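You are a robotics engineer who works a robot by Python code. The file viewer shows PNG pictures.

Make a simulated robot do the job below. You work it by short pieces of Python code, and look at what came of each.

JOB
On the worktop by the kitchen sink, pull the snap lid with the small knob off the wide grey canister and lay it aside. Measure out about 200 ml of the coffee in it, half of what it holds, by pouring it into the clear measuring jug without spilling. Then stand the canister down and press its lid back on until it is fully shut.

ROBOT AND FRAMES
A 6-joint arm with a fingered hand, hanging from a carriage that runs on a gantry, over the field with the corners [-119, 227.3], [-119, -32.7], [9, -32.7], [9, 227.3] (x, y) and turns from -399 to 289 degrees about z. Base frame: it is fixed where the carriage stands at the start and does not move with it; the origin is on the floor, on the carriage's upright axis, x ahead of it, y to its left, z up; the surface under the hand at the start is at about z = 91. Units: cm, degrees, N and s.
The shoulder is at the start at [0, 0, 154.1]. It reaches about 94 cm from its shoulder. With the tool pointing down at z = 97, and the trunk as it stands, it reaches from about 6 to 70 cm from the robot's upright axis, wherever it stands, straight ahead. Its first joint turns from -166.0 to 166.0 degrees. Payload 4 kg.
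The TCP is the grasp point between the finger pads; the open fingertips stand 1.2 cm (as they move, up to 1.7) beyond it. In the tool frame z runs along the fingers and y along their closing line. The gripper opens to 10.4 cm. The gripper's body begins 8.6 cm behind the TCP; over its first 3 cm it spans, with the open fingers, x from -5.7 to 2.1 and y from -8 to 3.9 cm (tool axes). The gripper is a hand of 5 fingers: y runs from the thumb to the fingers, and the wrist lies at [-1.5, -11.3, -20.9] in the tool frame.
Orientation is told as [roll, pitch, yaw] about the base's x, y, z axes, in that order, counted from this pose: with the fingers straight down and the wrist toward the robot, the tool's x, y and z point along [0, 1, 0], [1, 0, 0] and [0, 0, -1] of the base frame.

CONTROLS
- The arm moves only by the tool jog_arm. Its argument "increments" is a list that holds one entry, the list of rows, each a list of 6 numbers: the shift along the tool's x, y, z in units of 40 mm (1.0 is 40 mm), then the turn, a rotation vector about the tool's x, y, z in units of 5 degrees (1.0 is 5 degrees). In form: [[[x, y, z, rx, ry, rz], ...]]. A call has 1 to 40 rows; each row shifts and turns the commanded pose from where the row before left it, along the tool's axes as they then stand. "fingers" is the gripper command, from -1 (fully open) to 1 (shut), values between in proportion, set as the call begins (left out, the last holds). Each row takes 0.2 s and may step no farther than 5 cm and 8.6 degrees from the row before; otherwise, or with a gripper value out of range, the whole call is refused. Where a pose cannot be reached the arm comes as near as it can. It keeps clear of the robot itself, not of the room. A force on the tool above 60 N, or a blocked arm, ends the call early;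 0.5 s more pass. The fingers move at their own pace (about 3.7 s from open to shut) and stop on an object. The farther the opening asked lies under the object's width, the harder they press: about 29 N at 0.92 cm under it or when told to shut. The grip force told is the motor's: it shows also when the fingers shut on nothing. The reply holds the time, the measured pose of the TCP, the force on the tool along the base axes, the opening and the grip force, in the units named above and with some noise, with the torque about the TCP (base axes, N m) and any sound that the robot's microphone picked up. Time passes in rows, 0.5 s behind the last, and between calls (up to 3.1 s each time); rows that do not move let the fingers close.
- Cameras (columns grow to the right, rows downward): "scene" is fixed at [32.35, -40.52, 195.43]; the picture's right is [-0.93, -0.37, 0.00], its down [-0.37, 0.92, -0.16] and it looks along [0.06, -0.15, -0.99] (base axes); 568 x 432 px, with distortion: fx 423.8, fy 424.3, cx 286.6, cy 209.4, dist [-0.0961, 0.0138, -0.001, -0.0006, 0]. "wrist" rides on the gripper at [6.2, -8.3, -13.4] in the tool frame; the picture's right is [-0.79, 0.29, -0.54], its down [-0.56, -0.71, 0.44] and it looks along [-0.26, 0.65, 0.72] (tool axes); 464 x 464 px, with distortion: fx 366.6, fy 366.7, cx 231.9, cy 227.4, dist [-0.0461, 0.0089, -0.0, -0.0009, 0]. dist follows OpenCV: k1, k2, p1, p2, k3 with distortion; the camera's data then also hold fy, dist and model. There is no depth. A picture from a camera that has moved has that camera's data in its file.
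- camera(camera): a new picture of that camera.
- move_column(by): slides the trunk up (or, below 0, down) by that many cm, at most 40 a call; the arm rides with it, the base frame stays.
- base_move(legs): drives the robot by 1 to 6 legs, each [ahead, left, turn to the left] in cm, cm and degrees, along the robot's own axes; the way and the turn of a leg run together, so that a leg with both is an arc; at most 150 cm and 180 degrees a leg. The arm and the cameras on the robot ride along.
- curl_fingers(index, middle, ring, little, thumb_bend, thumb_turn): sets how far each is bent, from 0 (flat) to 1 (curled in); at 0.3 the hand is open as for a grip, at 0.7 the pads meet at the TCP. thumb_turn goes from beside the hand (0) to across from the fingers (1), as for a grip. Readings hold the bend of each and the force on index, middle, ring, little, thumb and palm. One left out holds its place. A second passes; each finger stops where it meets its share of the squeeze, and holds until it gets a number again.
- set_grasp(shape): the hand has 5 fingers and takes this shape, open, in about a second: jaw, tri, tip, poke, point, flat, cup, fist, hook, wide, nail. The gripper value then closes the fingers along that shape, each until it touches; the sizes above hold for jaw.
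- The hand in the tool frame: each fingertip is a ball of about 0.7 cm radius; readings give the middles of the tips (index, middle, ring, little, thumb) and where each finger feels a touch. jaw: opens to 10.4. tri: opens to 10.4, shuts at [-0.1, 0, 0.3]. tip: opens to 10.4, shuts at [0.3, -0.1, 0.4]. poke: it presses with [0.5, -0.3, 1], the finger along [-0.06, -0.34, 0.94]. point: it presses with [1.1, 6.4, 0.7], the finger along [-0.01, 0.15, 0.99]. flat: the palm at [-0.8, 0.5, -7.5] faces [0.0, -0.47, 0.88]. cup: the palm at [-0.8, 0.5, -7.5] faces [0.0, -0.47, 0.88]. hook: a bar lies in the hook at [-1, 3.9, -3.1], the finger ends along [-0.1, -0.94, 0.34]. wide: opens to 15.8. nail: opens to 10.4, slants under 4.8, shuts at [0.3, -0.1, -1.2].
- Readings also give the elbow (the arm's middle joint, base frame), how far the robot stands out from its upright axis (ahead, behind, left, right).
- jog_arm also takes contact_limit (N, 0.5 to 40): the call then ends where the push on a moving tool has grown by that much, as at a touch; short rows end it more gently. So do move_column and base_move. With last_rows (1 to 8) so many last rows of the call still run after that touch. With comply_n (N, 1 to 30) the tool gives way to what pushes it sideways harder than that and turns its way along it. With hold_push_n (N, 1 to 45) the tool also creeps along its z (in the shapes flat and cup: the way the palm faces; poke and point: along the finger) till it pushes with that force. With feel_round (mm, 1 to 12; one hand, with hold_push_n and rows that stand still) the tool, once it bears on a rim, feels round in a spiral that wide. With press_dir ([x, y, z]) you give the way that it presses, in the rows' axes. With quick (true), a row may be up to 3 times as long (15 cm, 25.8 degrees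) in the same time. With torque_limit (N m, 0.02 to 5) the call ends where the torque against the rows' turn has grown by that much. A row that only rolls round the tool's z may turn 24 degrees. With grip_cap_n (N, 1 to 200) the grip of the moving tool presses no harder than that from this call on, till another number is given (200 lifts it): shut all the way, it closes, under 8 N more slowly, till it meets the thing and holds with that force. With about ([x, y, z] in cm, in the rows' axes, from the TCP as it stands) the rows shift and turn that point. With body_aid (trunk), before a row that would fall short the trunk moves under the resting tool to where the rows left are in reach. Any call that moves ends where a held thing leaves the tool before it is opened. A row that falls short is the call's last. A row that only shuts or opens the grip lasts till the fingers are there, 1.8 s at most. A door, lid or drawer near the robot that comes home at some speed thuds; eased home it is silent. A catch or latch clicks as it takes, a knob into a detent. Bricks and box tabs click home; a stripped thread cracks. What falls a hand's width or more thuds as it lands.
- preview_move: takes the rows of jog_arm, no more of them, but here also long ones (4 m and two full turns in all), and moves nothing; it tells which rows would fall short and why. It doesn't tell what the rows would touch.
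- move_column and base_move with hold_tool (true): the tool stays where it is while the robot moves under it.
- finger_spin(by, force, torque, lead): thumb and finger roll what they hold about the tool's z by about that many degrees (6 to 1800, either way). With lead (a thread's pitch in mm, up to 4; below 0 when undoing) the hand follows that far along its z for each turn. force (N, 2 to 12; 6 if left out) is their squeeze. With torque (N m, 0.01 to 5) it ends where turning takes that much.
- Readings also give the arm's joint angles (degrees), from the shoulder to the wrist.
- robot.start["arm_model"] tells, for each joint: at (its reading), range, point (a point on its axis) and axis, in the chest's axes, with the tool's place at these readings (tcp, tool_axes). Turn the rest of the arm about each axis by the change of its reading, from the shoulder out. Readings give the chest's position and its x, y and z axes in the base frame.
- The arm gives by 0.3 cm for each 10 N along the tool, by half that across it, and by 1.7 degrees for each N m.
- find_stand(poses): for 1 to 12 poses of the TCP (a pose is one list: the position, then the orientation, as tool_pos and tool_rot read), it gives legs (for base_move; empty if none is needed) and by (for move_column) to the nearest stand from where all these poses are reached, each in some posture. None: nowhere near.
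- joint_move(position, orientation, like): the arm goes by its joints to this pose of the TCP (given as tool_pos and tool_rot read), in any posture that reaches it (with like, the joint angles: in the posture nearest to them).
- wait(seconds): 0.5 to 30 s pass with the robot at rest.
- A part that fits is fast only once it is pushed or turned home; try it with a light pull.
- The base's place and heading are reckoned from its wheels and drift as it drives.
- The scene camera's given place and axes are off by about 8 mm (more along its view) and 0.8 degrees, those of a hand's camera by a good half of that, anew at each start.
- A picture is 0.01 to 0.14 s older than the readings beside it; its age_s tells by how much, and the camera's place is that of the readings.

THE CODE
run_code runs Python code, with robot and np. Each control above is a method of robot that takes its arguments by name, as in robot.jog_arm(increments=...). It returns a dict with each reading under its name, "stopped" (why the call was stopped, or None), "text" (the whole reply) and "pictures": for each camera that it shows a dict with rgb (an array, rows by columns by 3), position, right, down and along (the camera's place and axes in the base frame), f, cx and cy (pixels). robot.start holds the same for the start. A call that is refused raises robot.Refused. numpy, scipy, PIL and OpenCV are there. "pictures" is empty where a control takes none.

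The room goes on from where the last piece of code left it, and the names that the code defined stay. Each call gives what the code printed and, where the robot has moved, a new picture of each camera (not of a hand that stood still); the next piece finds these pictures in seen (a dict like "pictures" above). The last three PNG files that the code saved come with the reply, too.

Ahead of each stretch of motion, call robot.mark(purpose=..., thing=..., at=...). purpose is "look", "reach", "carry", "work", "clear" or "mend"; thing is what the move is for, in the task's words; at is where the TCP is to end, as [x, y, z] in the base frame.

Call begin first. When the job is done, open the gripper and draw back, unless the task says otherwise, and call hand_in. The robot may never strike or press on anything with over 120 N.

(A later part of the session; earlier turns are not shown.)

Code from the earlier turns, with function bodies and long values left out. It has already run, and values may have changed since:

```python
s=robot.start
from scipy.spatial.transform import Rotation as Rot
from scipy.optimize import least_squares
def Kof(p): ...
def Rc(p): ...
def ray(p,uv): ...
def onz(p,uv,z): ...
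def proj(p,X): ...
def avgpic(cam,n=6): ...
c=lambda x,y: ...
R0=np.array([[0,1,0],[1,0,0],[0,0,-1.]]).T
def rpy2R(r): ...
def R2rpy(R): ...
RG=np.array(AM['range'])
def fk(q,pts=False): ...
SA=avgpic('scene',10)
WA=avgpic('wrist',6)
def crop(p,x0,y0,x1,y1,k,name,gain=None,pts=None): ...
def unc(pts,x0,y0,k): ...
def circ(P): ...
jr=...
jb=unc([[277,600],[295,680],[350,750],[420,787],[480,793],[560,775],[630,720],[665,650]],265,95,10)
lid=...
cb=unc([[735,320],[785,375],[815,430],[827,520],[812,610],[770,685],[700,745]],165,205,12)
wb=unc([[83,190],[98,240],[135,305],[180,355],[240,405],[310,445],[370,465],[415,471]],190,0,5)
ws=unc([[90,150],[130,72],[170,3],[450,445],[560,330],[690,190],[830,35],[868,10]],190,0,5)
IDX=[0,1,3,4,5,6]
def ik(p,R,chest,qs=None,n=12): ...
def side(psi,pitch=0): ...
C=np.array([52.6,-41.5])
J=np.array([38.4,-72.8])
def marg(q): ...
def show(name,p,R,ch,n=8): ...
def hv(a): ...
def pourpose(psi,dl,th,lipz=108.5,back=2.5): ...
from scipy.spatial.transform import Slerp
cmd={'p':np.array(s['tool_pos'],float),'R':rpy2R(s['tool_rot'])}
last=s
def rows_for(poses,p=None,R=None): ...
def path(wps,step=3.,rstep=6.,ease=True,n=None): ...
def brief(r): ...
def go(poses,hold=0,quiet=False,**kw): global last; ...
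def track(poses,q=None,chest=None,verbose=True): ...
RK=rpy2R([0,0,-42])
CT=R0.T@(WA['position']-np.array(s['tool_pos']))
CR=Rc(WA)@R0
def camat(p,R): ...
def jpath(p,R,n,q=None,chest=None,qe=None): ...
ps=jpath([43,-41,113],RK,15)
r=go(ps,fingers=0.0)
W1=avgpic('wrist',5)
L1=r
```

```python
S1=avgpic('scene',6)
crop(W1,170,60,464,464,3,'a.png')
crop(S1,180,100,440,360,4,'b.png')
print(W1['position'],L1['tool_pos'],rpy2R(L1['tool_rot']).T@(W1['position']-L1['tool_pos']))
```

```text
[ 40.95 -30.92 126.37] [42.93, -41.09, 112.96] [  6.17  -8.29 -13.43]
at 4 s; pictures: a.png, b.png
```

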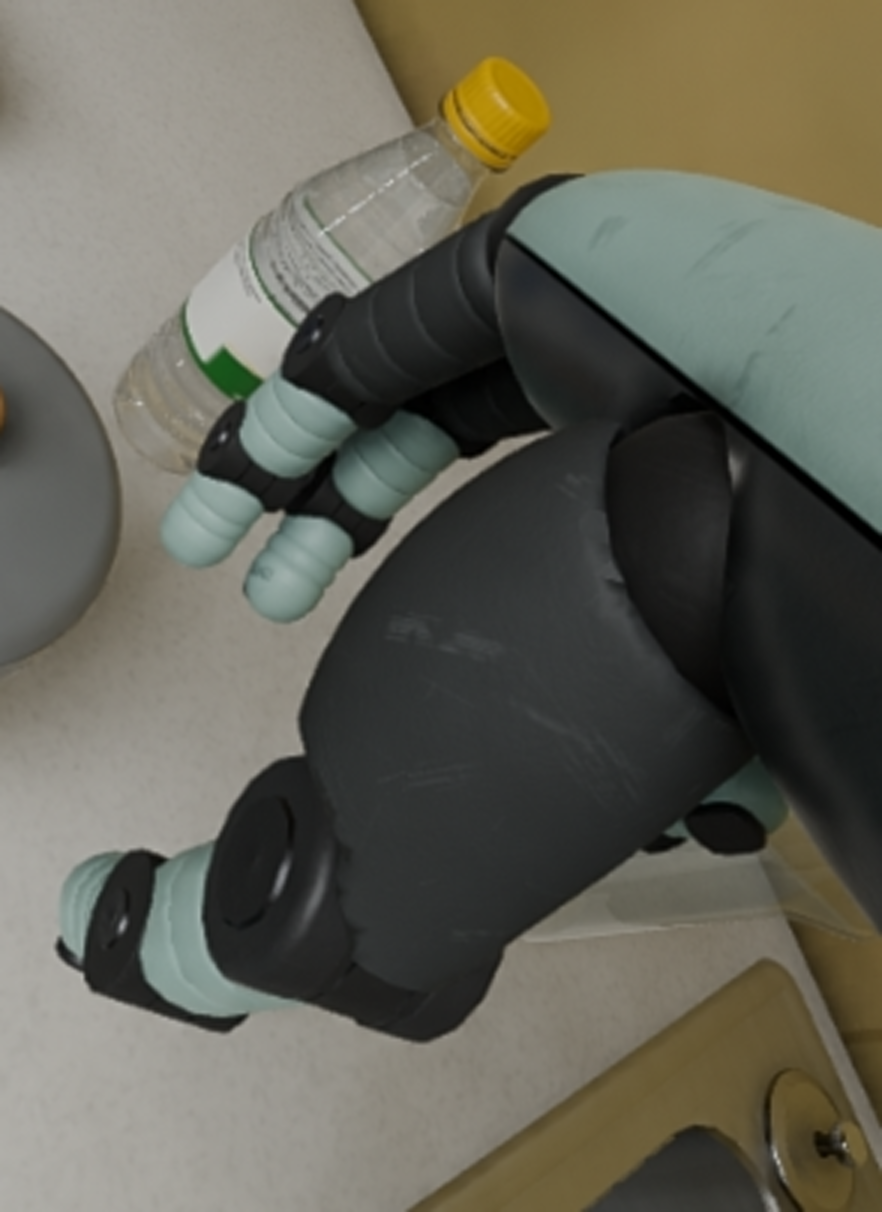

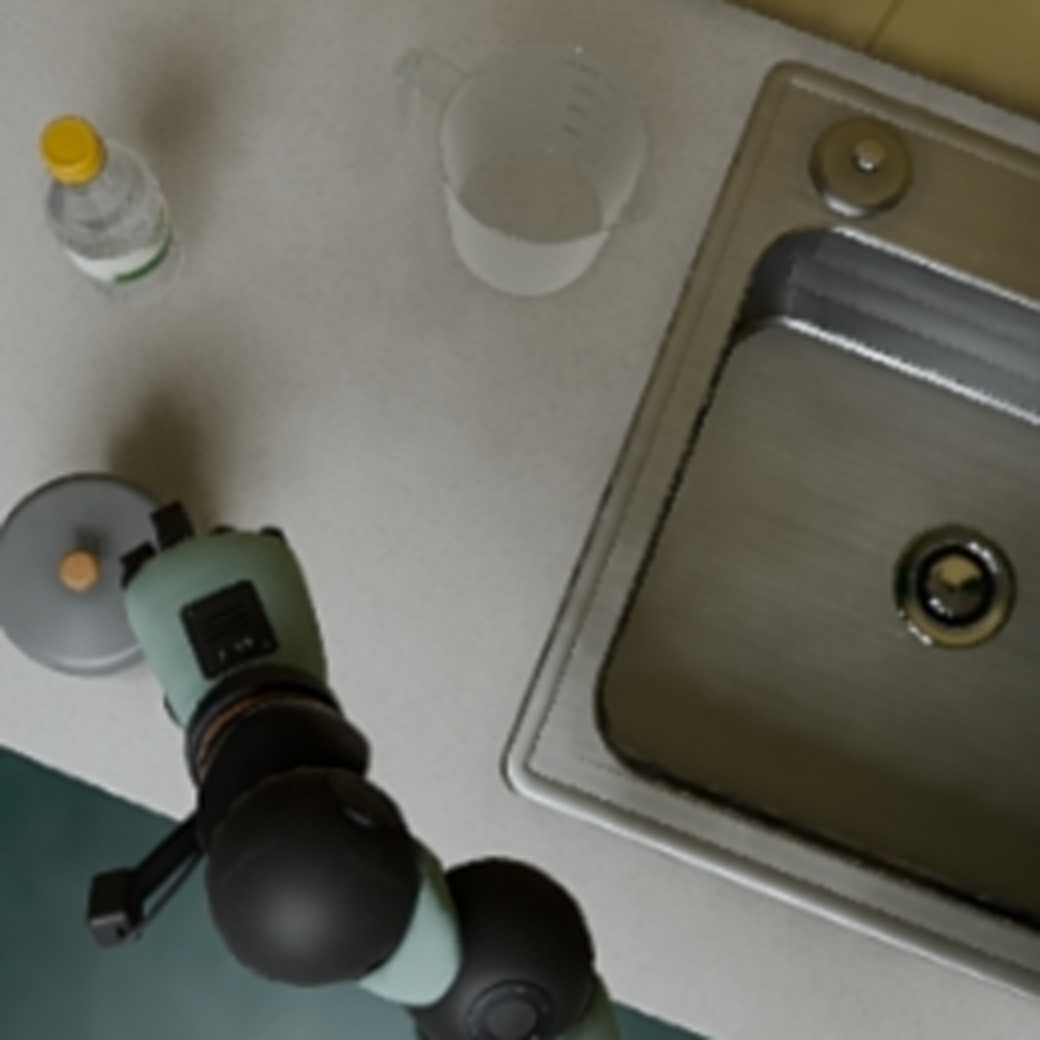

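```python
def corr(p,d):
    c=dict(p); Rm=Rot.from_matrix(Rc(p)).as_matrix()
    c['position']=p['position']+Rm.T@d[:3]
    c['right'],c['down'],c['along']=Rot.from_rotvec(np.radians(d[3:])).as_matrix()@Rm
    return c
TH=np.linspace(0,2*np.pi,181)
def ring(c,z,r): return np.c_[c[0]+r*np.cos(TH),c[1]+r*np.sin(TH),np.full(len(TH),z)]
def dring(p,uv,c,z,r):
    uv=np.array(uv,float); f=lambda u:np.linalg.norm(onz(p,u,z)[:,:2]-c,axis=1)-r
    e=f(uv); g=np.hypot(f(uv+[.5,0])-f(uv-[.5,0]),f(uv+[0,.5])-f(uv-[0,.5])); return e/g
def dsil(p,uv,c,r):
    d=ray(p,uv); h=np.hypot(d[:,0],d[:,1]); v=c-p['position'][:2]
    dist=np.abs(d[:,0]*v[1]-d[:,1]*v[0])/h; return (dist-r)/(np.linalg.norm(v)/h)*p['f']
def tipsW(r): return np.array(r['fingertips'])@rpy2R(r['tool_rot']).T+r['tool_pos']
V={'dw':np.zeros(6),'ds':np.zeros(6),'zt':91.,'C':C.copy(),'rc':5.3,'rl':5.6,'zl':102.8,'zs':104.,'zk':106.5,'cap':np.array([60.5,-61,110.]),'plug':np.array([20,-85,94.]),'c1':np.array([26.6,-40,91.3]),'c2':np.array([26.4,-88,91.3]),'ye':-30.,'J':J.copy(),'rjb':5.,'rj':5.9,'zj':106.}
u1=lambda pts:unc(pts,20,130,4)
def base_res(v):
    wa,w1,sa=corr(WA,v['dw']),corr(W1,v['dw']),corr(SA,v['ds']); Cc=v['C']; o=[]
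    o+=[v['dw'][:3]/.3,v['dw'][3:]/.3,v['ds'][:3]/[.6,.6,1.],v['ds'][3:]/.6,[(v['zt']-91)/.4]]
    o+=[dring(wa,wb,Cc,v['zt']+.1,v['rc']-.05),dsil(wa,ws[:7],Cc,v['rc'])]
    o+=[dring(wa,unc([[785,2],[810,17],[840,23]],190,0,5),Cc,v['zl'],v['rl'])/1.5]
    o+=[dring(w1,u1([(150,340),(165,410),(200,487),(260,557),(320,602),(380,630),(450,645),(520,645),(575,635)]),Cc,v['zl'],v['rl'])]
    o+=[dring(w1,u1([(185,195),(215,150),(300,88),(400,68),(500,83),(600,128),(690,210),(745,310),(762,400),(745,490)]),Cc,v['zs'],v['rl'])/2]
    o+=[dring(w1,u1([(68,600),(85,660),(125,720),(190,770),(280,793),(350,788)]),Cc,v['zt']+.1,v['rc']-.05),dsil(w1,u1([(145,345),(110,440),(75,540),(570,643),(500,697),(440,745)]),Cc,v['rc'])]
    o+=[dring(sa,lid,Cc,v['zs']-.4,v['rl'])/.5,dring(sa,cb,Cc,v['zt']+.1,v['rc'])/.5]
    K=np.r_[Cc,v['zk']]
    o+=[(proj(w1,K)-u1([(544,260)])).ravel()/.5,(proj(sa,K)-unc([(417,450)],165,205,12)).ravel()/.3]
    o+=[(proj(wa,tipsW(s)[[0,1,4]])-unc([(421,287),(537,367),(172,1200)],140,130,4)).ravel()/[1,1,1,1,3,3]]
    o+=[(proj(w1,tipsW(L1)[[0,1]])-unc([(198,531),(281,586)],170,60,3)).ravel()/1]
    o+=[(proj(w1,v['cap'])-unc([(515,92)],170,60,3)).ravel(),(proj(sa,v['cap'])-unc([(68,143)],180,100,4)).ravel()/.5]
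    o+=[(proj(w1,v['plug'])-unc([(848,1143)],170,60,3)).ravel(),(proj(sa,v['plug'])-unc([(869,153)],180,100,4)).ravel()/.5]
    o+=[(proj(wa,v['c1'])-unc([(243,391)],0,0,2)).ravel()/2,(proj(sa,v['c1'])-unc([(506,780)],180,100,4)).ravel()/.7]
    o+=[(onz(wa,np.array([[0,195],[290,0]])/2,v['zt'])[:,1]-v['ye'])/.15,(onz(sa,unc([(0,745),(170,817),(620,1002)],180,100,4),v['zt'])[:,1]-v['ye'])/.2]
    o+=[dring(sa,jb,v['J'],v['zt']+.1,v['rjb'])/.5,dring(sa,jr,v['J'],v['zj'],v['rj'])/.7]
    return o
extra=[]
def solve(V):
    keys=[k for k in V if k!='c2']; sz=[np.size(V[k]) for k in keys]
    def un(x):
        v={};i=0
        for k,n in zip(keys,sz): v[k]=x[i] if n==1 else x[i:i+n]; i+=n
        return v
    def parts(x):
        v=un(x); o=base_res(v)
        for e in extra: o+=e(v)
        return o
    r=least_squares(lambda x:np.concatenate(parts(x)),np.concatenate([np.atleast_1d(V[k]) for k in keys]),loss='soft_l1')
    sd=un(np.sqrt(np.diag(np.linalg.pinv(r.jac.T@r.jac)))); v=un(r.x)
    for k in keys: print(k,np.round(v[k],2),'+-',np.round(sd[k],2))
    print('rms',[round(float(np.sqrt(np.mean(np.square(a)))),1) for a in parts(r.x)])
    return v
V=solve(V)
w1=corr(W1,V['dw'])
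print('knob dia',2*63/4/366.6*np.linalg.norm(np.r_[V['C'],V['zk']]-w1['position']))
crop(w1,110,150,210,250,9,'a.png',pts=np.vstack([ring(V['C'],V['zk'],1.05)[::5],ring(V['C'],V['zk']-1.5,.6)[::8]]))
```

```text
dw [-0.01  0.33 -0.24  0.11  0.43 -0.47] +- [0.09 0.07 0.18 0.18 0.23 0.2 ]
ds [ 0.37 -0.15  0.85 -0.41 -0.21 -0.17] +- [0.42 0.42 0.68 0.25 0.23 0.23]
zt 91.13 +- 0.13
C [ 51.77 -42.07] +- [0.08 0.13]
rc 5.24 +- 0.04
rl 5.51 +- 0.05
zl 103.19 +- 0.14
zs 104.64 +- 0.17
zk 106.92 +- 0.13
cap [ 59.87 -61.62 112.55] +- [0.17 0.27 0.21]
plug [ 19.13 -84.6   93.38] +- [0.28 0.5  0.47]
c1 [ 26.36 -40.07  90.85] +- [0.23 0.14 0.37]
ye -30.6 +- 0.16
J [ 37.68 -73.1 ] +- [0.14 0.28]
rjb 5.0 +- 0.11
rj 5.84 +- 0.07
zj 106.1 +- 0.47
rms [0.8, 1.2, 0.6, 0.5, 0.3, 0.4, 0.7, 0.2, 0.5, 0.2, 0.2, 0.5, 0.7, 0.2, 0.3, 0.7, 1.0, 0.8, 0.4, 0.5, 0.4, 0.4, 0.1, 0.2, 0.4, 0.4, 0.2, 0.4]
knob dia 2.1616097475774043
at 4 s; pictures: a.png
```

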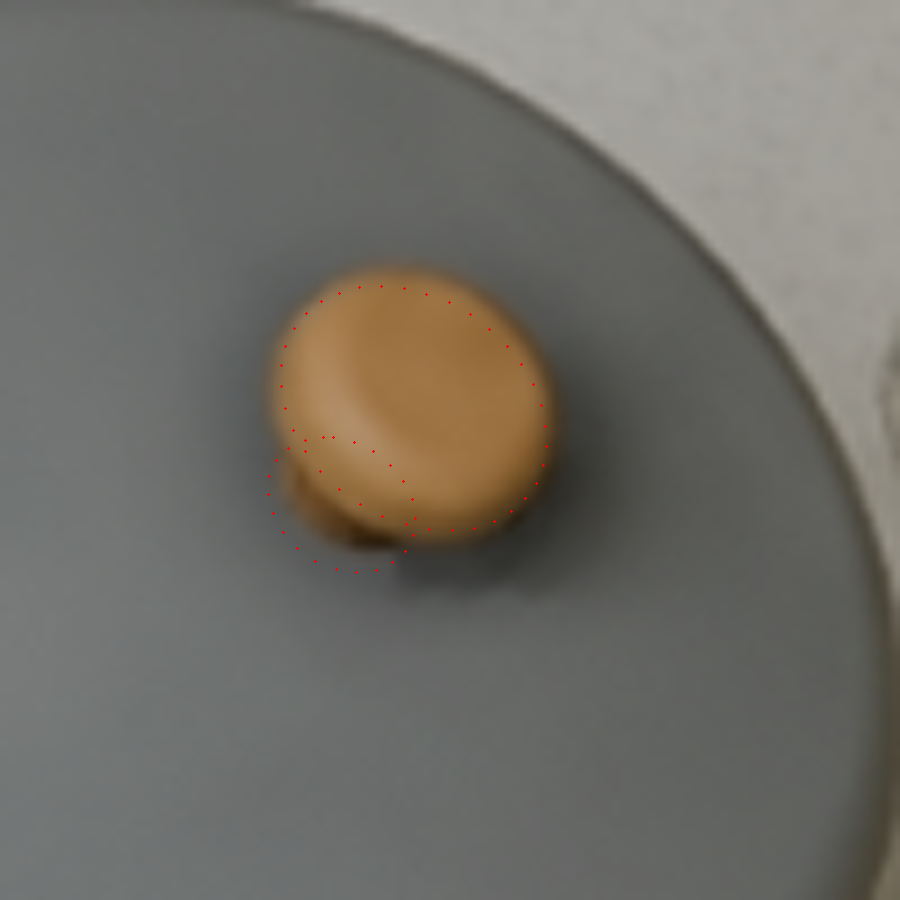

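```python
C=V['C'].copy()
off=RK@np.array([-0.1,0.08,0])
PK=np.r_[C,107.1]-off
robot.mark(purpose='reach',thing='the small knob of the snap lid',at=PK.tolist())
r=go(path([(PK+[-2.5,0.3,5.3],RK),(PK+[0,0,3],RK)],step=2.))
W2=avgpic('wrist',5); L2=r
w2=corr(W2,V['dw'])
crop(w2,60,200,320,460,4,'a.png',pts=np.vstack([ring(C,V['zk'],1.05)[::5],ring(C,V['zs'],V['rl']),ring(C,V['zl'],V['rl']),tipsW(r)]))
```

```text
time: 6.2
tool_pos: [51.82, -42.06, 110.08]
tool_rot: [-0.2, 0.0, -42.1]
contact_force: [0.8, -0.7, 0.6]
wrist_torque: [0.01, 0.02, -0.01]
width: 5.12
grip_force: 0.0
shape: tri
bend: [0.5, 0.5, 0.95, 0.96, 0.5, 1.0]
finger forces: [0.1, 0.0, 0.0, 0.0, 0.0, 0.1]
fingertips: [[0.82, 3.27, 0.41], [-0.94, 3.28, 0.32], [-2.62, -0.69, -5.53], [-4.21, -1.07, -6.17], [0.0, -3.33, 0.36]]
joint angles: [39.2, 32.6, 0.0, 75.7, 5.4, -71.3, -2.9]
joints allow a turn about the tool's z of: [0.0, 0.0]
chest position: [-0.03, -0.13, 154.2]
at 6 s; pictures: scene, wrist, a.png
```

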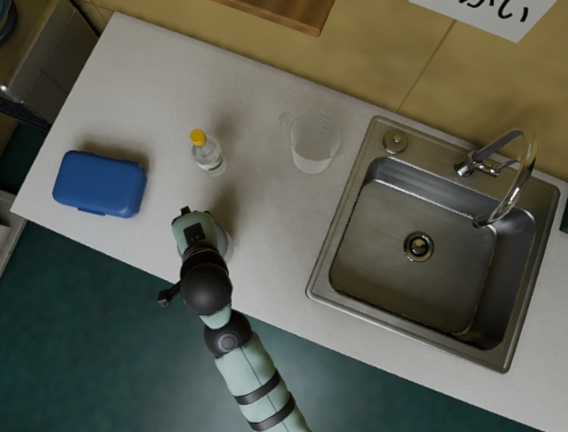

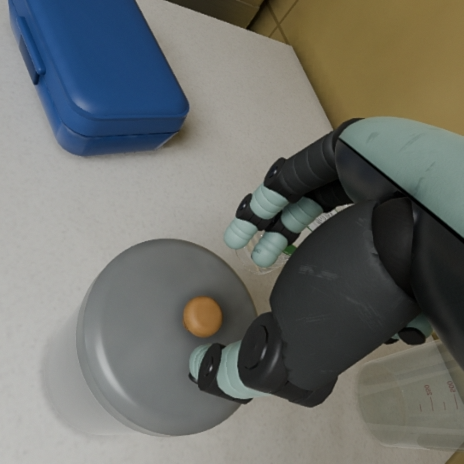

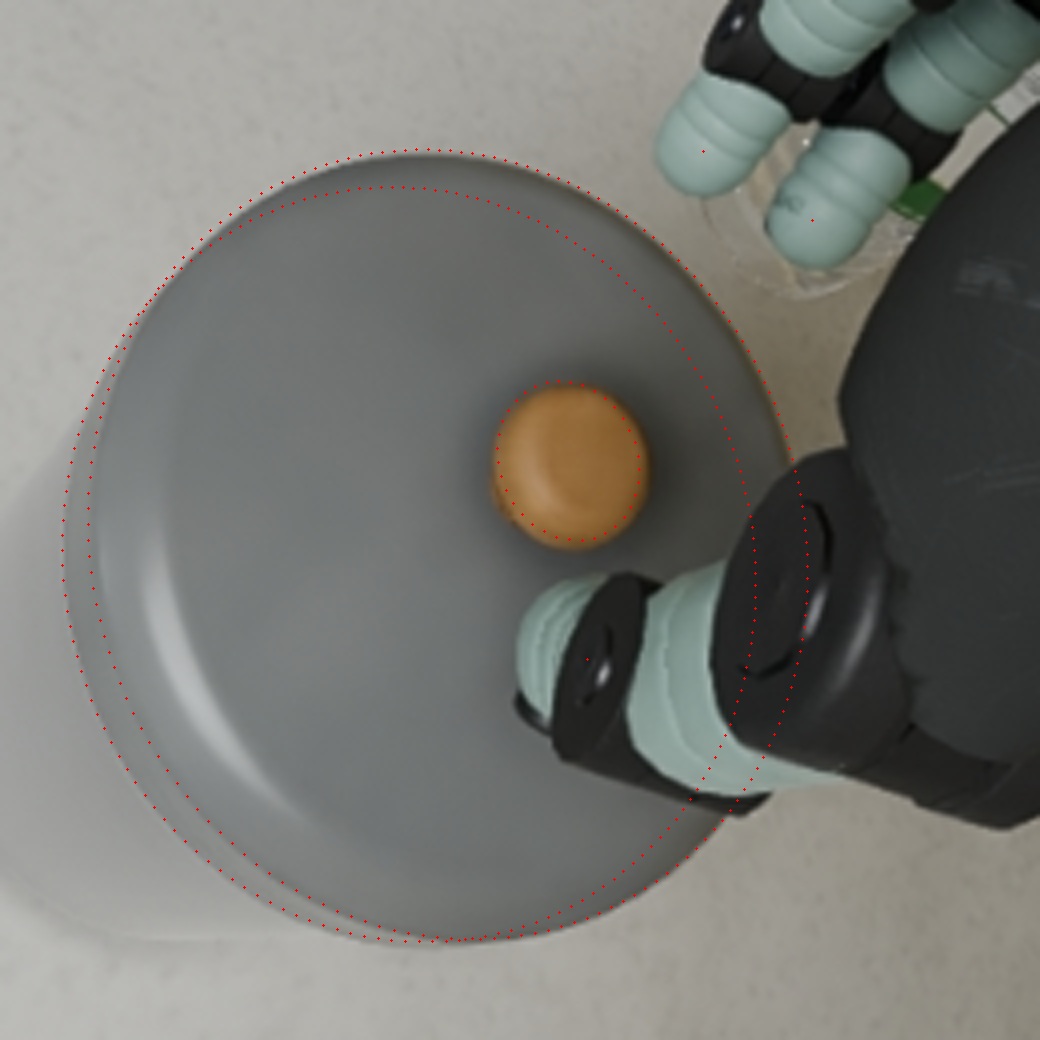

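```python
u2=lambda pts:unc(pts,60,200,4)
def e2(v):
    w=corr(W2,v['dw'])
    return [(proj(w,np.r_[v['C'],v['zk']])-u2([(572,466)])).ravel()/.5, dring(w,u2([(65,540),(80,665),(130,780),(215,875),(300,922),(400,944)]),v['C'],v['zl'],v['rl']),
            dring(w,u2([(200,255),(300,178),(430,154),(560,183),(680,270),(770,400)]),v['C'],v['zs'],v['rl'])/2]
extra=[e2]; V=solve(V); C=V['C'].copy()
PK=np.r_[C,V['zk']+0.2]-off
r=go(path([(PK,RK)],step=1.),fingers=0.3,contact_limit=5,hold=3)
if not r['stopped']:
    r=go([],hold=8,fingers=1.0,grip_cap_n=20)
W3=avgpic('wrist',5); L3=r
w3=corr(W3,V['dw'])
crop(w3,60,160,360,460,3,'a.png',pts=np.vstack([ring(C,V['zk'],1.05)[::5],ring(C,V['zs'],V['rl']),ring(C,V['zl'],V['rl']),tipsW(r)]))
crop(corr(W2,V['dw']),334,310,464,464,7,'b.png',gain=(60,170),pts=np.vstack([ring(V['J'],V['zt'],V['rjb'])[::3],ring(V['J'],V['zj'],V['rj'])[::3]]))
```

```text
dw [-0.03  0.31 -0.17  0.2   0.36 -0.29] +- [0.07 0.07 0.15 0.18 0.17 0.15]
ds [ 0.27 -0.14  1.41 -0.39 -0.25 -0.12] +- [0.4  0.41 0.64 0.25 0.22 0.2 ]
zt 91.08 +- 0.13
C [ 51.68 -42.08] +- [0.06 0.1 ]
rc 5.2 +- 0.04
rl 5.46 +- 0.04
zl 103.17 +- 0.13
zs 104.7 +- 0.15
zk 106.95 +- 0.12
cap [ 59.77 -61.47 112.57] +- [0.17 0.25 0.21]
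plug [ 19.32 -84.23  93.77] +- [0.28 0.48 0.43]
c1 [ 26.42 -40.11  90.74] +- [0.23 0.13 0.37]
ye -30.67 +- 0.14
J [ 37.72 -72.97] +- [0.15 0.27]
rjb 4.97 +- 0.11
rj 5.82 +- 0.07
zj 105.98 +- 0.46
rms [0.7, 1.0, 0.9, 0.5, 0.2, 0.4, 0.6, 0.5, 0.4, 0.3, 0.4, 0.6, 0.8, 0.2, 0.9, 0.7, 1.0, 0.8, 0.5, 0.7, 0.4, 0.4, 0.1, 0.2, 0.4, 0.4, 0.3, 0.4, 0.4, 0.4, 0.3]
time: 8.1
tool_pos: [51.65, -41.96, 107.15]
tool_rot: [-0.2, 0.0, -42.1]
contact_force: [0.3, -0.9, 0.0]
mean force: [0.11, 0.35, 0.04]
wrist_torque: [-0.02, -0.01, 0.02]
width: 3.68
grip_force: 0.1
shape: tri
bend: [0.56, 0.56, 0.95, 0.96, 0.55, 1.0]
finger forces: [0.0, 0.0, 0.0, 0.1, 0.0, 0.0]
fingertips: [[0.74, 2.62, 0.36], [-0.99, 2.45, 0.39], [-2.62, -0.69, -5.53], [-4.21, -1.07, -6.17], [-0.01, -2.66, 0.32]]
joint angles: [39.5, 31.4, 0.0, 72.3, 3.9, -66.8, -1.7]
joints allow a turn about the tool's z of: [60.0, -50.0]
chest position: [-0.03, -0.13, 154.2]
time: 11.1
tool_pos: [51.69, -41.96, 107.18]
tool_rot: [-0.1, 0.0, -42.1]
contact_force: [0.8, -0.2, 0.5]
mean force: [0.79, -0.26, 0.15]
wrist_torque: [0.02, 0.0, -0.04]
width: 1.24
grip_force: 13.9
shape: tri
bend: [0.65, 0.67, 1.0, 1.0, 0.63, 1.0]
finger forces: [8.8, 5.9, 0.0, 0.0, 13.4, 0.0]
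fingertips: [[0.71, 1.33, 0.58], [-0.98, 1.04, 0.32], [-2.71, -0.46, -6.55], [-4.37, -0.81, -7.08], [0.01, -1.63, 0.35]]
touch: [[0.53, 0.86, 0.33], [-0.67, 0.83, 0.25], -, -, [-0.03, -1.2, 0.37]]
joint angles: [39.5, 31.5, 0.0, 72.3, 4.0, -66.8, -1.7]
joints allow a turn about the tool's z of: [60.0, -50.0]
chest position: [-0.02, -0.13, 154.2]
at 11 s; pictures: scene, wrist, a.png, b.png
```

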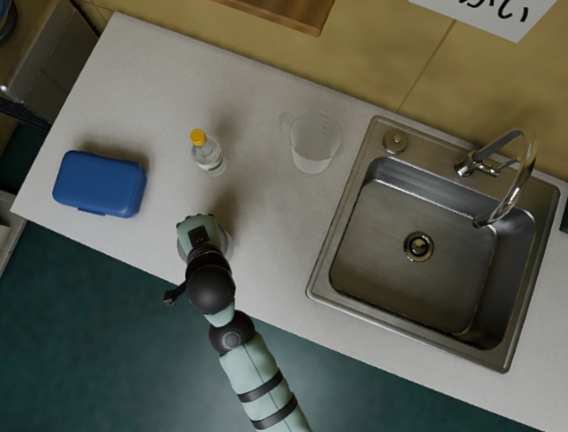

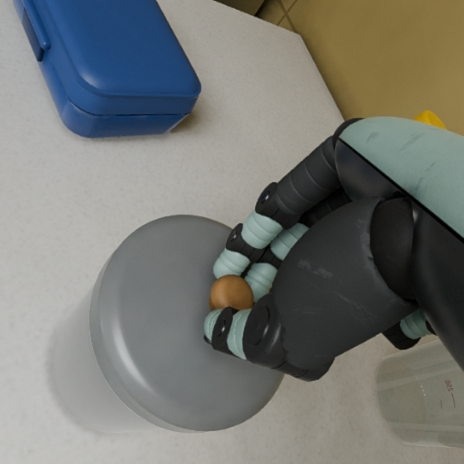

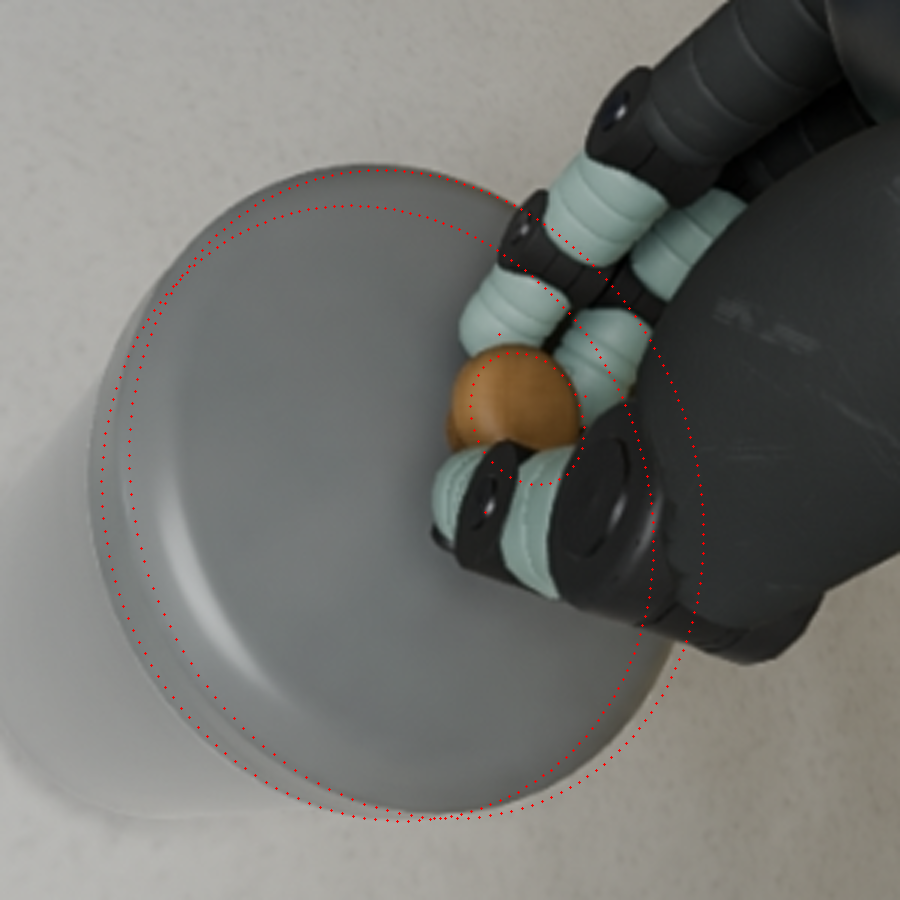

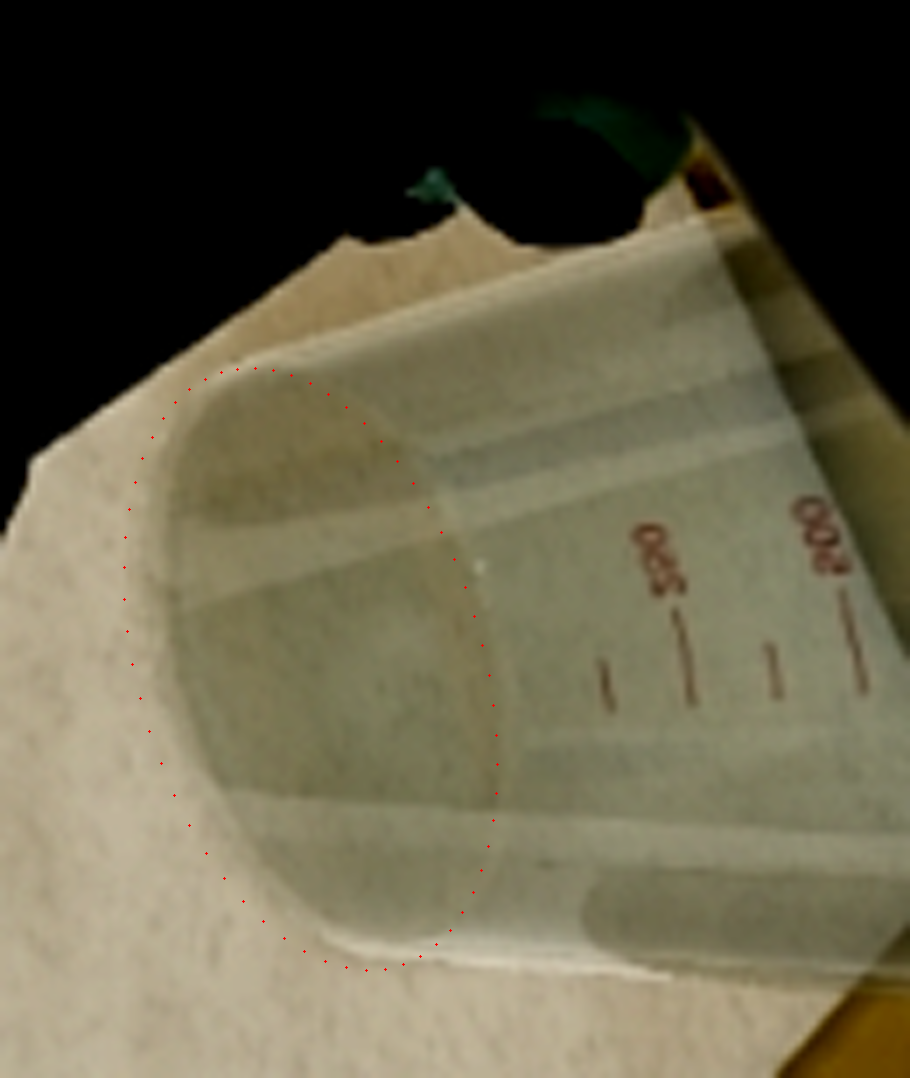

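```python
robot.mark(purpose='work',thing='pull the snap lid off the canister',at=(PK+[0,0,5]).tolist())
r=go(path([(PK+[0,0,1.2],RK)],n=5,ease=False),hold=3)
W4=avgpic('wrist',5); L4=r
w4=corr(W4,V['dw'])
crop(w4,20,160,320,460,3,'a.png',pts=np.vstack([ring(C,V['zk']+1.2,1.05)[::5],ring(C,V['zt'],V['rc']),ring(C,V['zl']+1.2,V['rl']),ring(C,V['zs']+1.2,V['rl'])]))
```

```text
time: 12.8
tool_pos: [51.53, -42.03, 108.39]
tool_rot: [-0.2, 0.0, -42.1]
contact_force: [-1.0, 1.1, -0.4]
mean force: [-0.03, 0.64, -0.51]
wrist_torque: [0.01, 0.02, -0.04]
width: 1.01
grip_force: 20.0
shape: tri
bend: [0.66, 0.68, 1.0, 1.0, 0.63, 1.0]
finger forces: [10.2, 7.7, 0.0, 0.0, 17.6, 0.0]
fingertips: [[0.59, 1.04, 0.43], [-0.95, 0.98, 0.33], [-2.76, -0.39, -6.6], [-4.26, -0.73, -6.99], [-0.07, -1.65, 0.29]]
touch: [[0.44, 0.84, 0.37], [-0.82, 0.75, 0.29], -, -, [-0.06, -1.13, 0.35]]
joint angles: [39.4, 31.6, 0.0, 74.2, 4.3, -68.8, -2.1]
joints allow a turn about the tool's z of: [0.0, 0.0]
chest position: [-0.03, -0.13, 154.2]
heard: pop
at 13 s; pictures: scene, wrist, a.png
```

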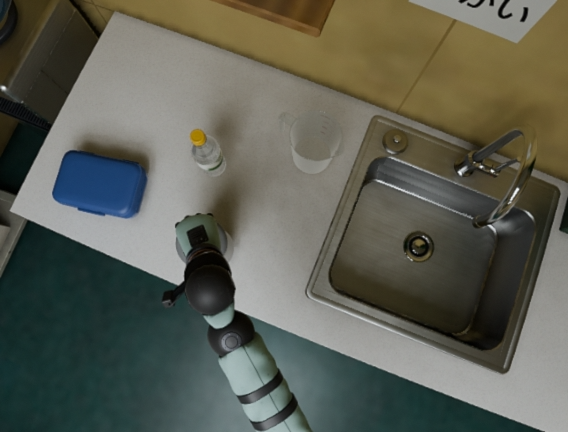

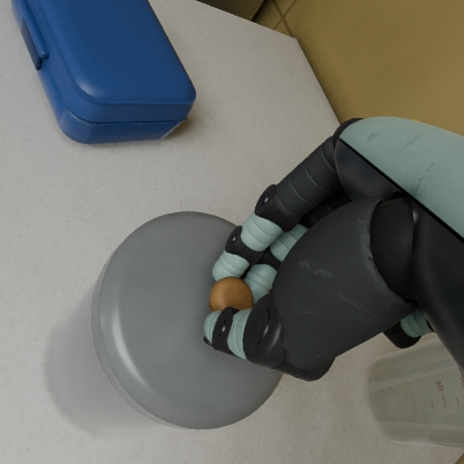

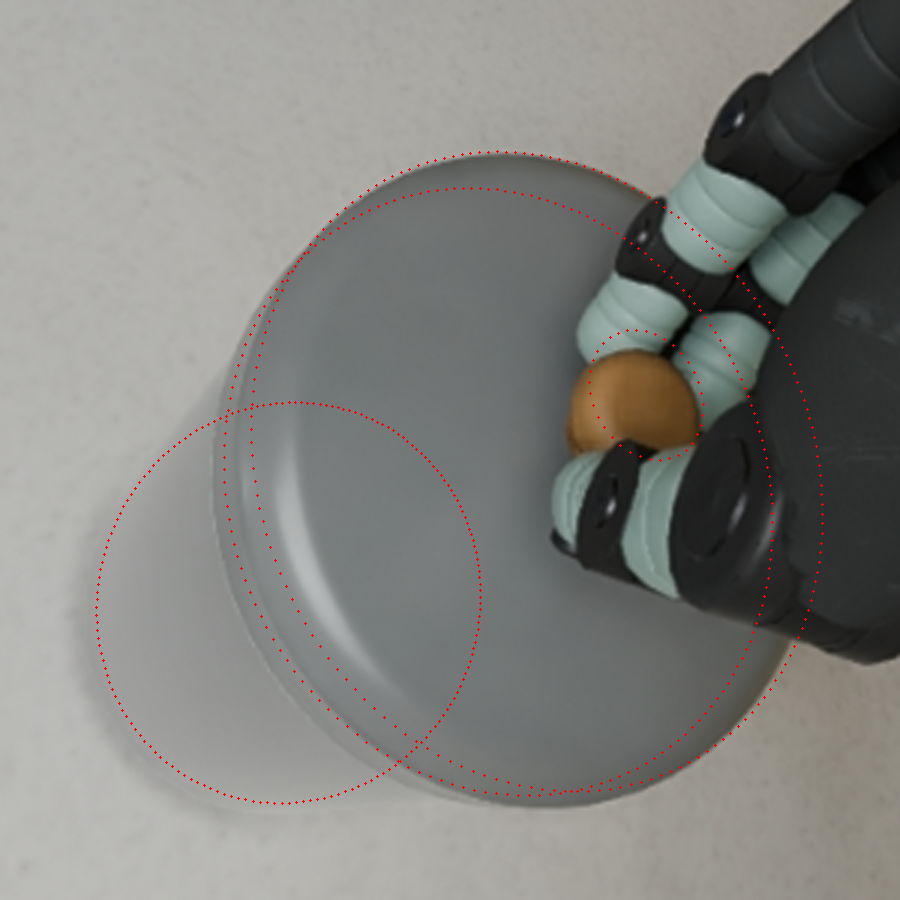

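```python
PL=np.array([43.5,-57.,95.0])
robot.mark(purpose='carry',thing='lay the snap lid aside',at=PL.tolist())
ps=path([(PK+[-0.1,-0.2,3.6],RK),([48,-49,111.3],RK),([PL[0],PL[1],109.5],RK)],step=2.2)
track(ps); track([(PL-[0,0,.6],RK)],track(ps,verbose=False)[-1],[0,-.13,142.2])
r=go(ps)
if not r['stopped']:
    W5=avgpic('wrist',5); L5=r
    r=robot.move_column(by=-12); last=r; cmd['p']=cmd['p']+[0,0,-12]; brief(r)
    W6=avgpic('wrist',5); L6=r
    crop(W5,0,0,464,464,2,'a.png')
```

```text
err 0.0 min [ 39.  32.  55. -20. -72.  -3.] max [ 58.  44.  77.   5. -61.   7.] dq 6.1
err 0.0 min [ 58.  43.  49. -17. -56.   1.] max [ 58.  43.  49. -17. -56.   1.] dq 0
time: 15.6
tool_pos: [43.42, -57.1, 109.44]
tool_rot: [0.1, -0.1, -41.9]
contact_force: [0.1, -1.1, -0.6]
wrist_torque: [0.02, -0.02, -0.04]
width: 0.97
grip_force: 14.1
shape: tri
bend: [0.66, 0.68, 1.0, 1.0, 0.63, 1.0]
finger forces: [8.0, 6.2, 0.0, 0.1, 13.7, 0.0]
fingertips: [[0.59, 1.15, 0.5], [-0.95, 0.98, 0.33], [-2.76, -0.39, -6.6], [-4.26, -0.73, -6.99], [-0.07, -1.65, 0.29]]
touch: [[0.46, 0.76, 0.32], [-0.65, 0.65, 0.33], -, -, [0.01, -1.2, 0.35]]
joint angles: [58.7, 43.9, 0.0, 54.1, -20.6, -60.5, 4.6]
joints allow a turn about the tool's z of: [60.0, -20.0]
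chest position: [-0.03, -0.13, 154.2]
time: 17.7
tool_pos: [43.47, -56.97, 97.39]
tool_rot: [-0.2, 0.0, -42.0]
contact_force: [-0.2, 0.8, -0.8]
wrist_torque: [-0.05, 0.01, -0.04]
width: 0.98
grip_force: 14.2
shape: tri
bend: [0.66, 0.68, 1.0, 1.0, 0.63, 1.0]
finger forces: [8.2, 5.6, 0.0, 0.0, 13.4, 0.0]
fingertips: [[0.64, 1.1, 0.41], [-0.95, 0.98, 0.33], [-2.76, -0.39, -6.6], [-4.26, -0.73, -6.99], [-0.07, -1.65, 0.29]]
touch: [[0.46, 0.89, 0.16], [-0.73, 0.68, 0.24], -, -, [-0.12, -1.23, 0.33]]
joint angles: [58.7, 43.8, 0.0, 54.2, -20.5, -60.5, 4.5]
chest position: [0.01, -0.04, 142.23]
at 18 s; pictures: scene, wrist, a.png
```

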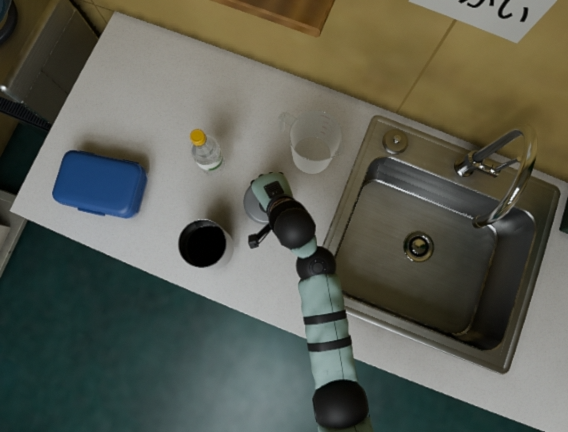

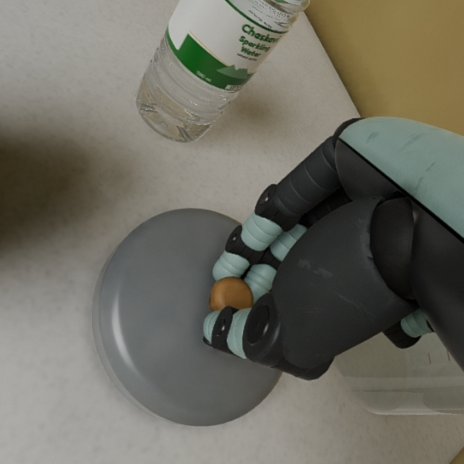

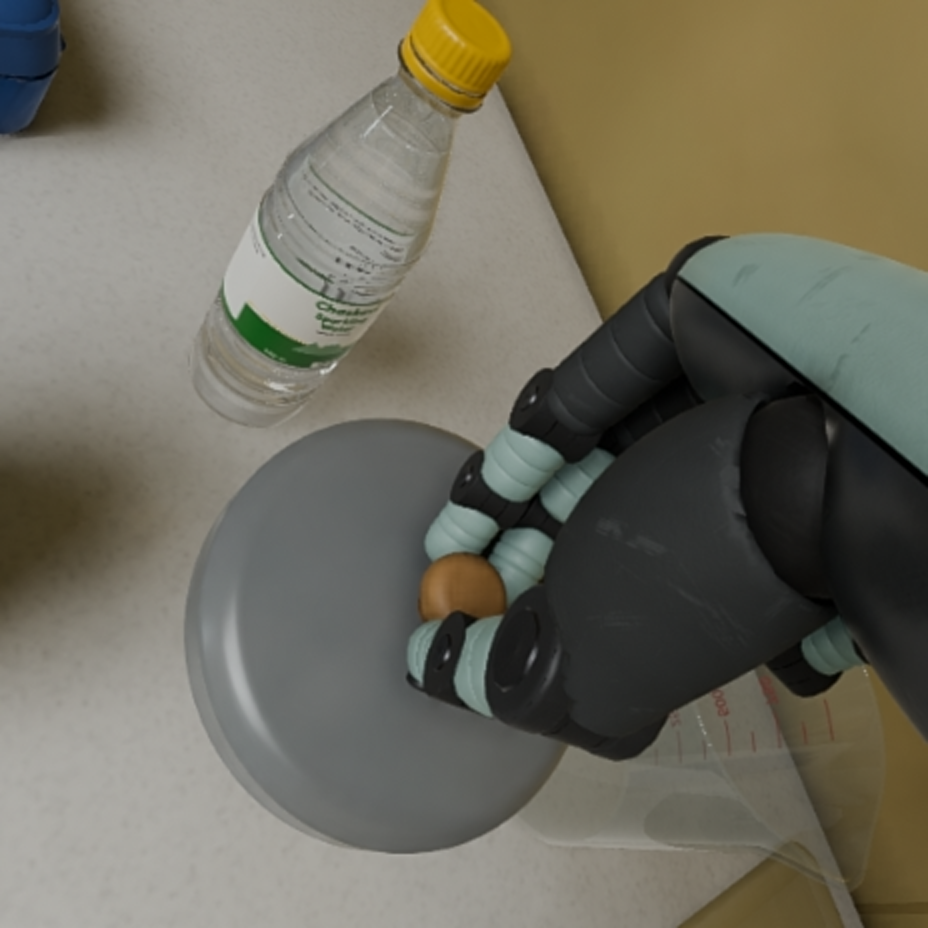

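```python
r=go(path([([PL[0],PL[1],94.7],RK)],n=9,ease=False),contact_limit=3)
W7=avgpic('wrist',5); L7=r
S2=avgpic('scene',8)
crop(S2,165,205,245,285,12,'b.png',(0,170))
```

```text
time: 20.1
tool_pos: [43.42, -57.11, 95.07]
tool_rot: [-0.2, 0.1, -42.0]
contact_force: [-0.2, 0.6, 2.0]
wrist_torque: [0.03, 0.09, 0.02]
width: 0.94
grip_force: 20.1
shape: tri
bend: [0.65, 0.67, 1.0, 1.0, 0.63, 1.0]
finger forces: [13.2, 9.2, 0.0, 0.0, 21.1, 0.0]
fingertips: [[0.71, 1.26, 0.45], [-0.98, 1.13, 0.42], [-2.76, -0.39, -6.6], [-4.26, -0.73, -6.99], [0.08, -1.49, 0.28]]
touch: [[0.48, 0.88, 0.26], [-0.63, 0.81, 0.22], -, -, [-0.03, -1.06, 0.38]]
joint angles: [58.3, 44.0, 0.0, 49.7, -17.8, -56.7, 1.7]
joints allow a turn about the tool's z of: [50.0, -20.0]
chest position: [0.01, -0.05, 142.22]
stopped in row 9: the force on the tool changed by as much as was asked; the commanded pose now lies on the row's line, as far along as the tool got
at 20 s; pictures: scene, wrist, b.png
```

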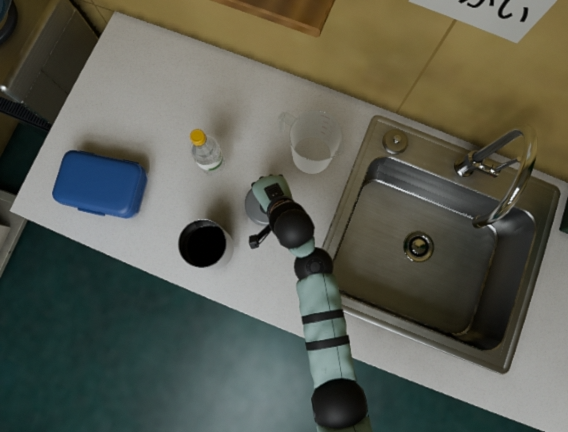

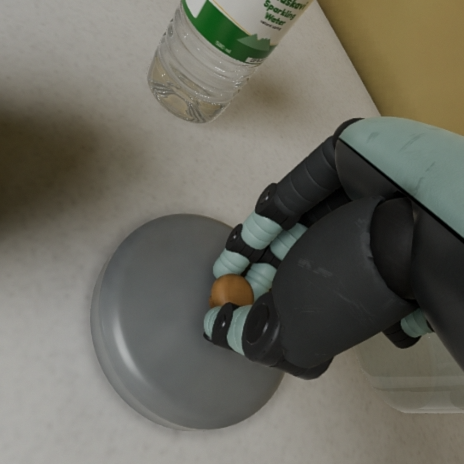

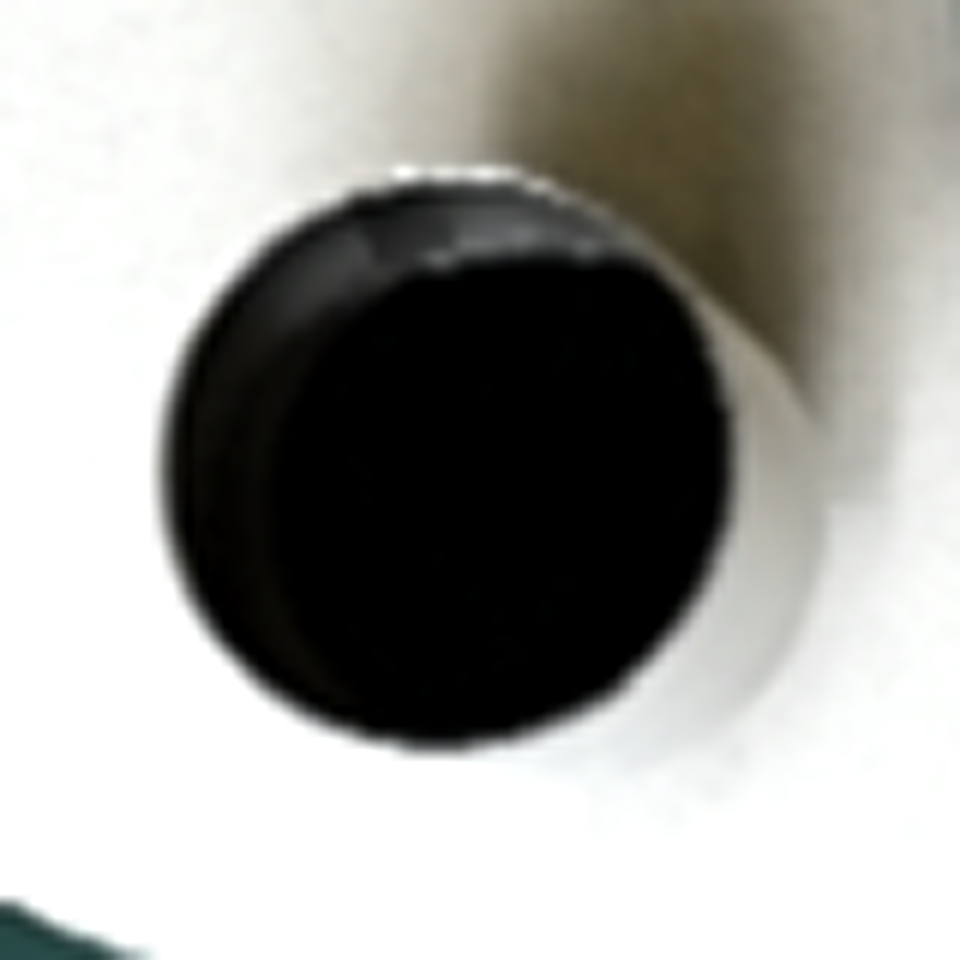

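```python
cmd['p']=np.array([PL[0],PL[1],95.07]); cmd['R']=RK; PLset=cmd['p'].copy()
def handpts(wide=False):
    y0,y1=(-9.3,9.7) if wide else (-6.8,7.4); z1=-.7 if wide else 1.2
    P=[[x,y1,z,0] for x in(-6.4,-2,2.4) for z in(-6,-3,z1)]+[[x,y0,z,0] for x in(-1.5,2) for z in(-9,-4,z1)]
    P+=[[x,y,-10,0] for x in(-5.8,2.2) for y in(-8,-2,4)]+[[6.6,-9,-14.2,3.],[-1.5,-6,-14,4.2],[-1.5,-11.3,-20.9,4.8]]
    return np.array(P)
def dcyl(P,c,r,ztop):
    dr=np.linalg.norm(P[:,:2]-c,axis=1)-r; dz=P[:,2]-ztop
    return np.where((dr>0)&(dz>0),np.hypot(dr,dz),np.maximum(dr,dz))
def clear(poses,wide=False,q=None,chest=None,skip=()):
    chest=np.array(last['chest position'] if chest is None else chest); Q=track(poses,q,chest); H=handpts(wide); out={}
    for i,((p,R),qq) in enumerate(zip(poses,Q)):
        A=fk(qq,True)[2]+chest
        P=np.vstack([H[:,:3]@R.T+p,A[4],(A[3]+A[4])/2,A[3]]); rr=np.r_[H[:,3],5,4.5,6]
        d={'can':dcyl(P,C,5.3,104.8),'jug':dcyl(P,V['J'],6,106.2),'bottle':dcyl(P,V['cap'][:2],3.4,112.7),'lid':np.minimum(dcyl(P,PL[:2],5.5,93.4),dcyl(P,PL[:2],1.1,95.4)),
           'top':np.where(P[:,1]<-30.5,P[:,2]-91.1,np.hypot(P[:,1]+30.5,np.maximum(P[:,2]-91.1,0))),'tap':np.minimum(dcyl(P,[3,-64],3,128),dcyl(P,[1,-78],4,128))}
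        for k,v in d.items():
            m=float((v-rr).min())
            if k not in skip and (k not in out or m<out[k][0]): out[k]=(round(m,1),i,int((v-rr).argmin()))
    print(out); return Q
PSI=-15; RS=side(PSI)
PG=np.r_[C,98.6]-RS@np.array([0,0.2,-1.3])
PRE=PG-10.5*hv(PSI)+[0,0,1.2]
sl=Slerp([0,1],Rot.from_matrix([RK,RS])); mid=lambda t:sl(t).as_matrix()
ps=path([(PLset+[-.2,.2,3.5],RK),([40,-51,103],mid(.3)),([39,-42,102.5],mid(.8)),(PRE,RS)],step=2.5,rstep=6)
print(len(ps),PG,PRE); clear(ps[3:]); print(robot.preview_move(increments=[rows_for(ps)])['text'])
clear([(PRE,RS)],True,q=track(ps,verbose=False)[-1])
```

```text
25 [ 52.98 -42.22  98.6 ] [ 42.84 -39.51  99.8 ]
err 0.0 min [ 39.  -4.  57. -51. -63.   8.] max [ 69.  43. 101.  13.   4.  91.] dq 10.7
{'can': (5.3, 21, 11), 'jug': (2.5, 2, 0), 'bottle': (6.1, 0, 8), 'lid': (4.4, 18, 2), 'top': (2.3, 21, 0), 'tap': (17.4, 4, 24)}
every row is in reach
fingertips at the last pose, as now bent (base frame): [[42.9, -40.9, 100.5], [42.8, -40.7, 98.8], [36.5, -37.4, 97.1], [36.2, -37.1, 95.5], [43.4, -38.2, 99.9]]
err 0.0 min [39. -2. 87. 13.  4. 91.] max [39. -2. 87. 13.  4. 91.] dq 0
{'can': (8.4, 0, 2), 'jug': (18.3, 0, 2), 'bottle': (20.4, 0, 2), 'lid': (3.7, 0, 2), 'top': (2.3, 0, 0), 'tap': (32.7, 0, 0)}
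at 20 s; pictures: scene, wrist
```

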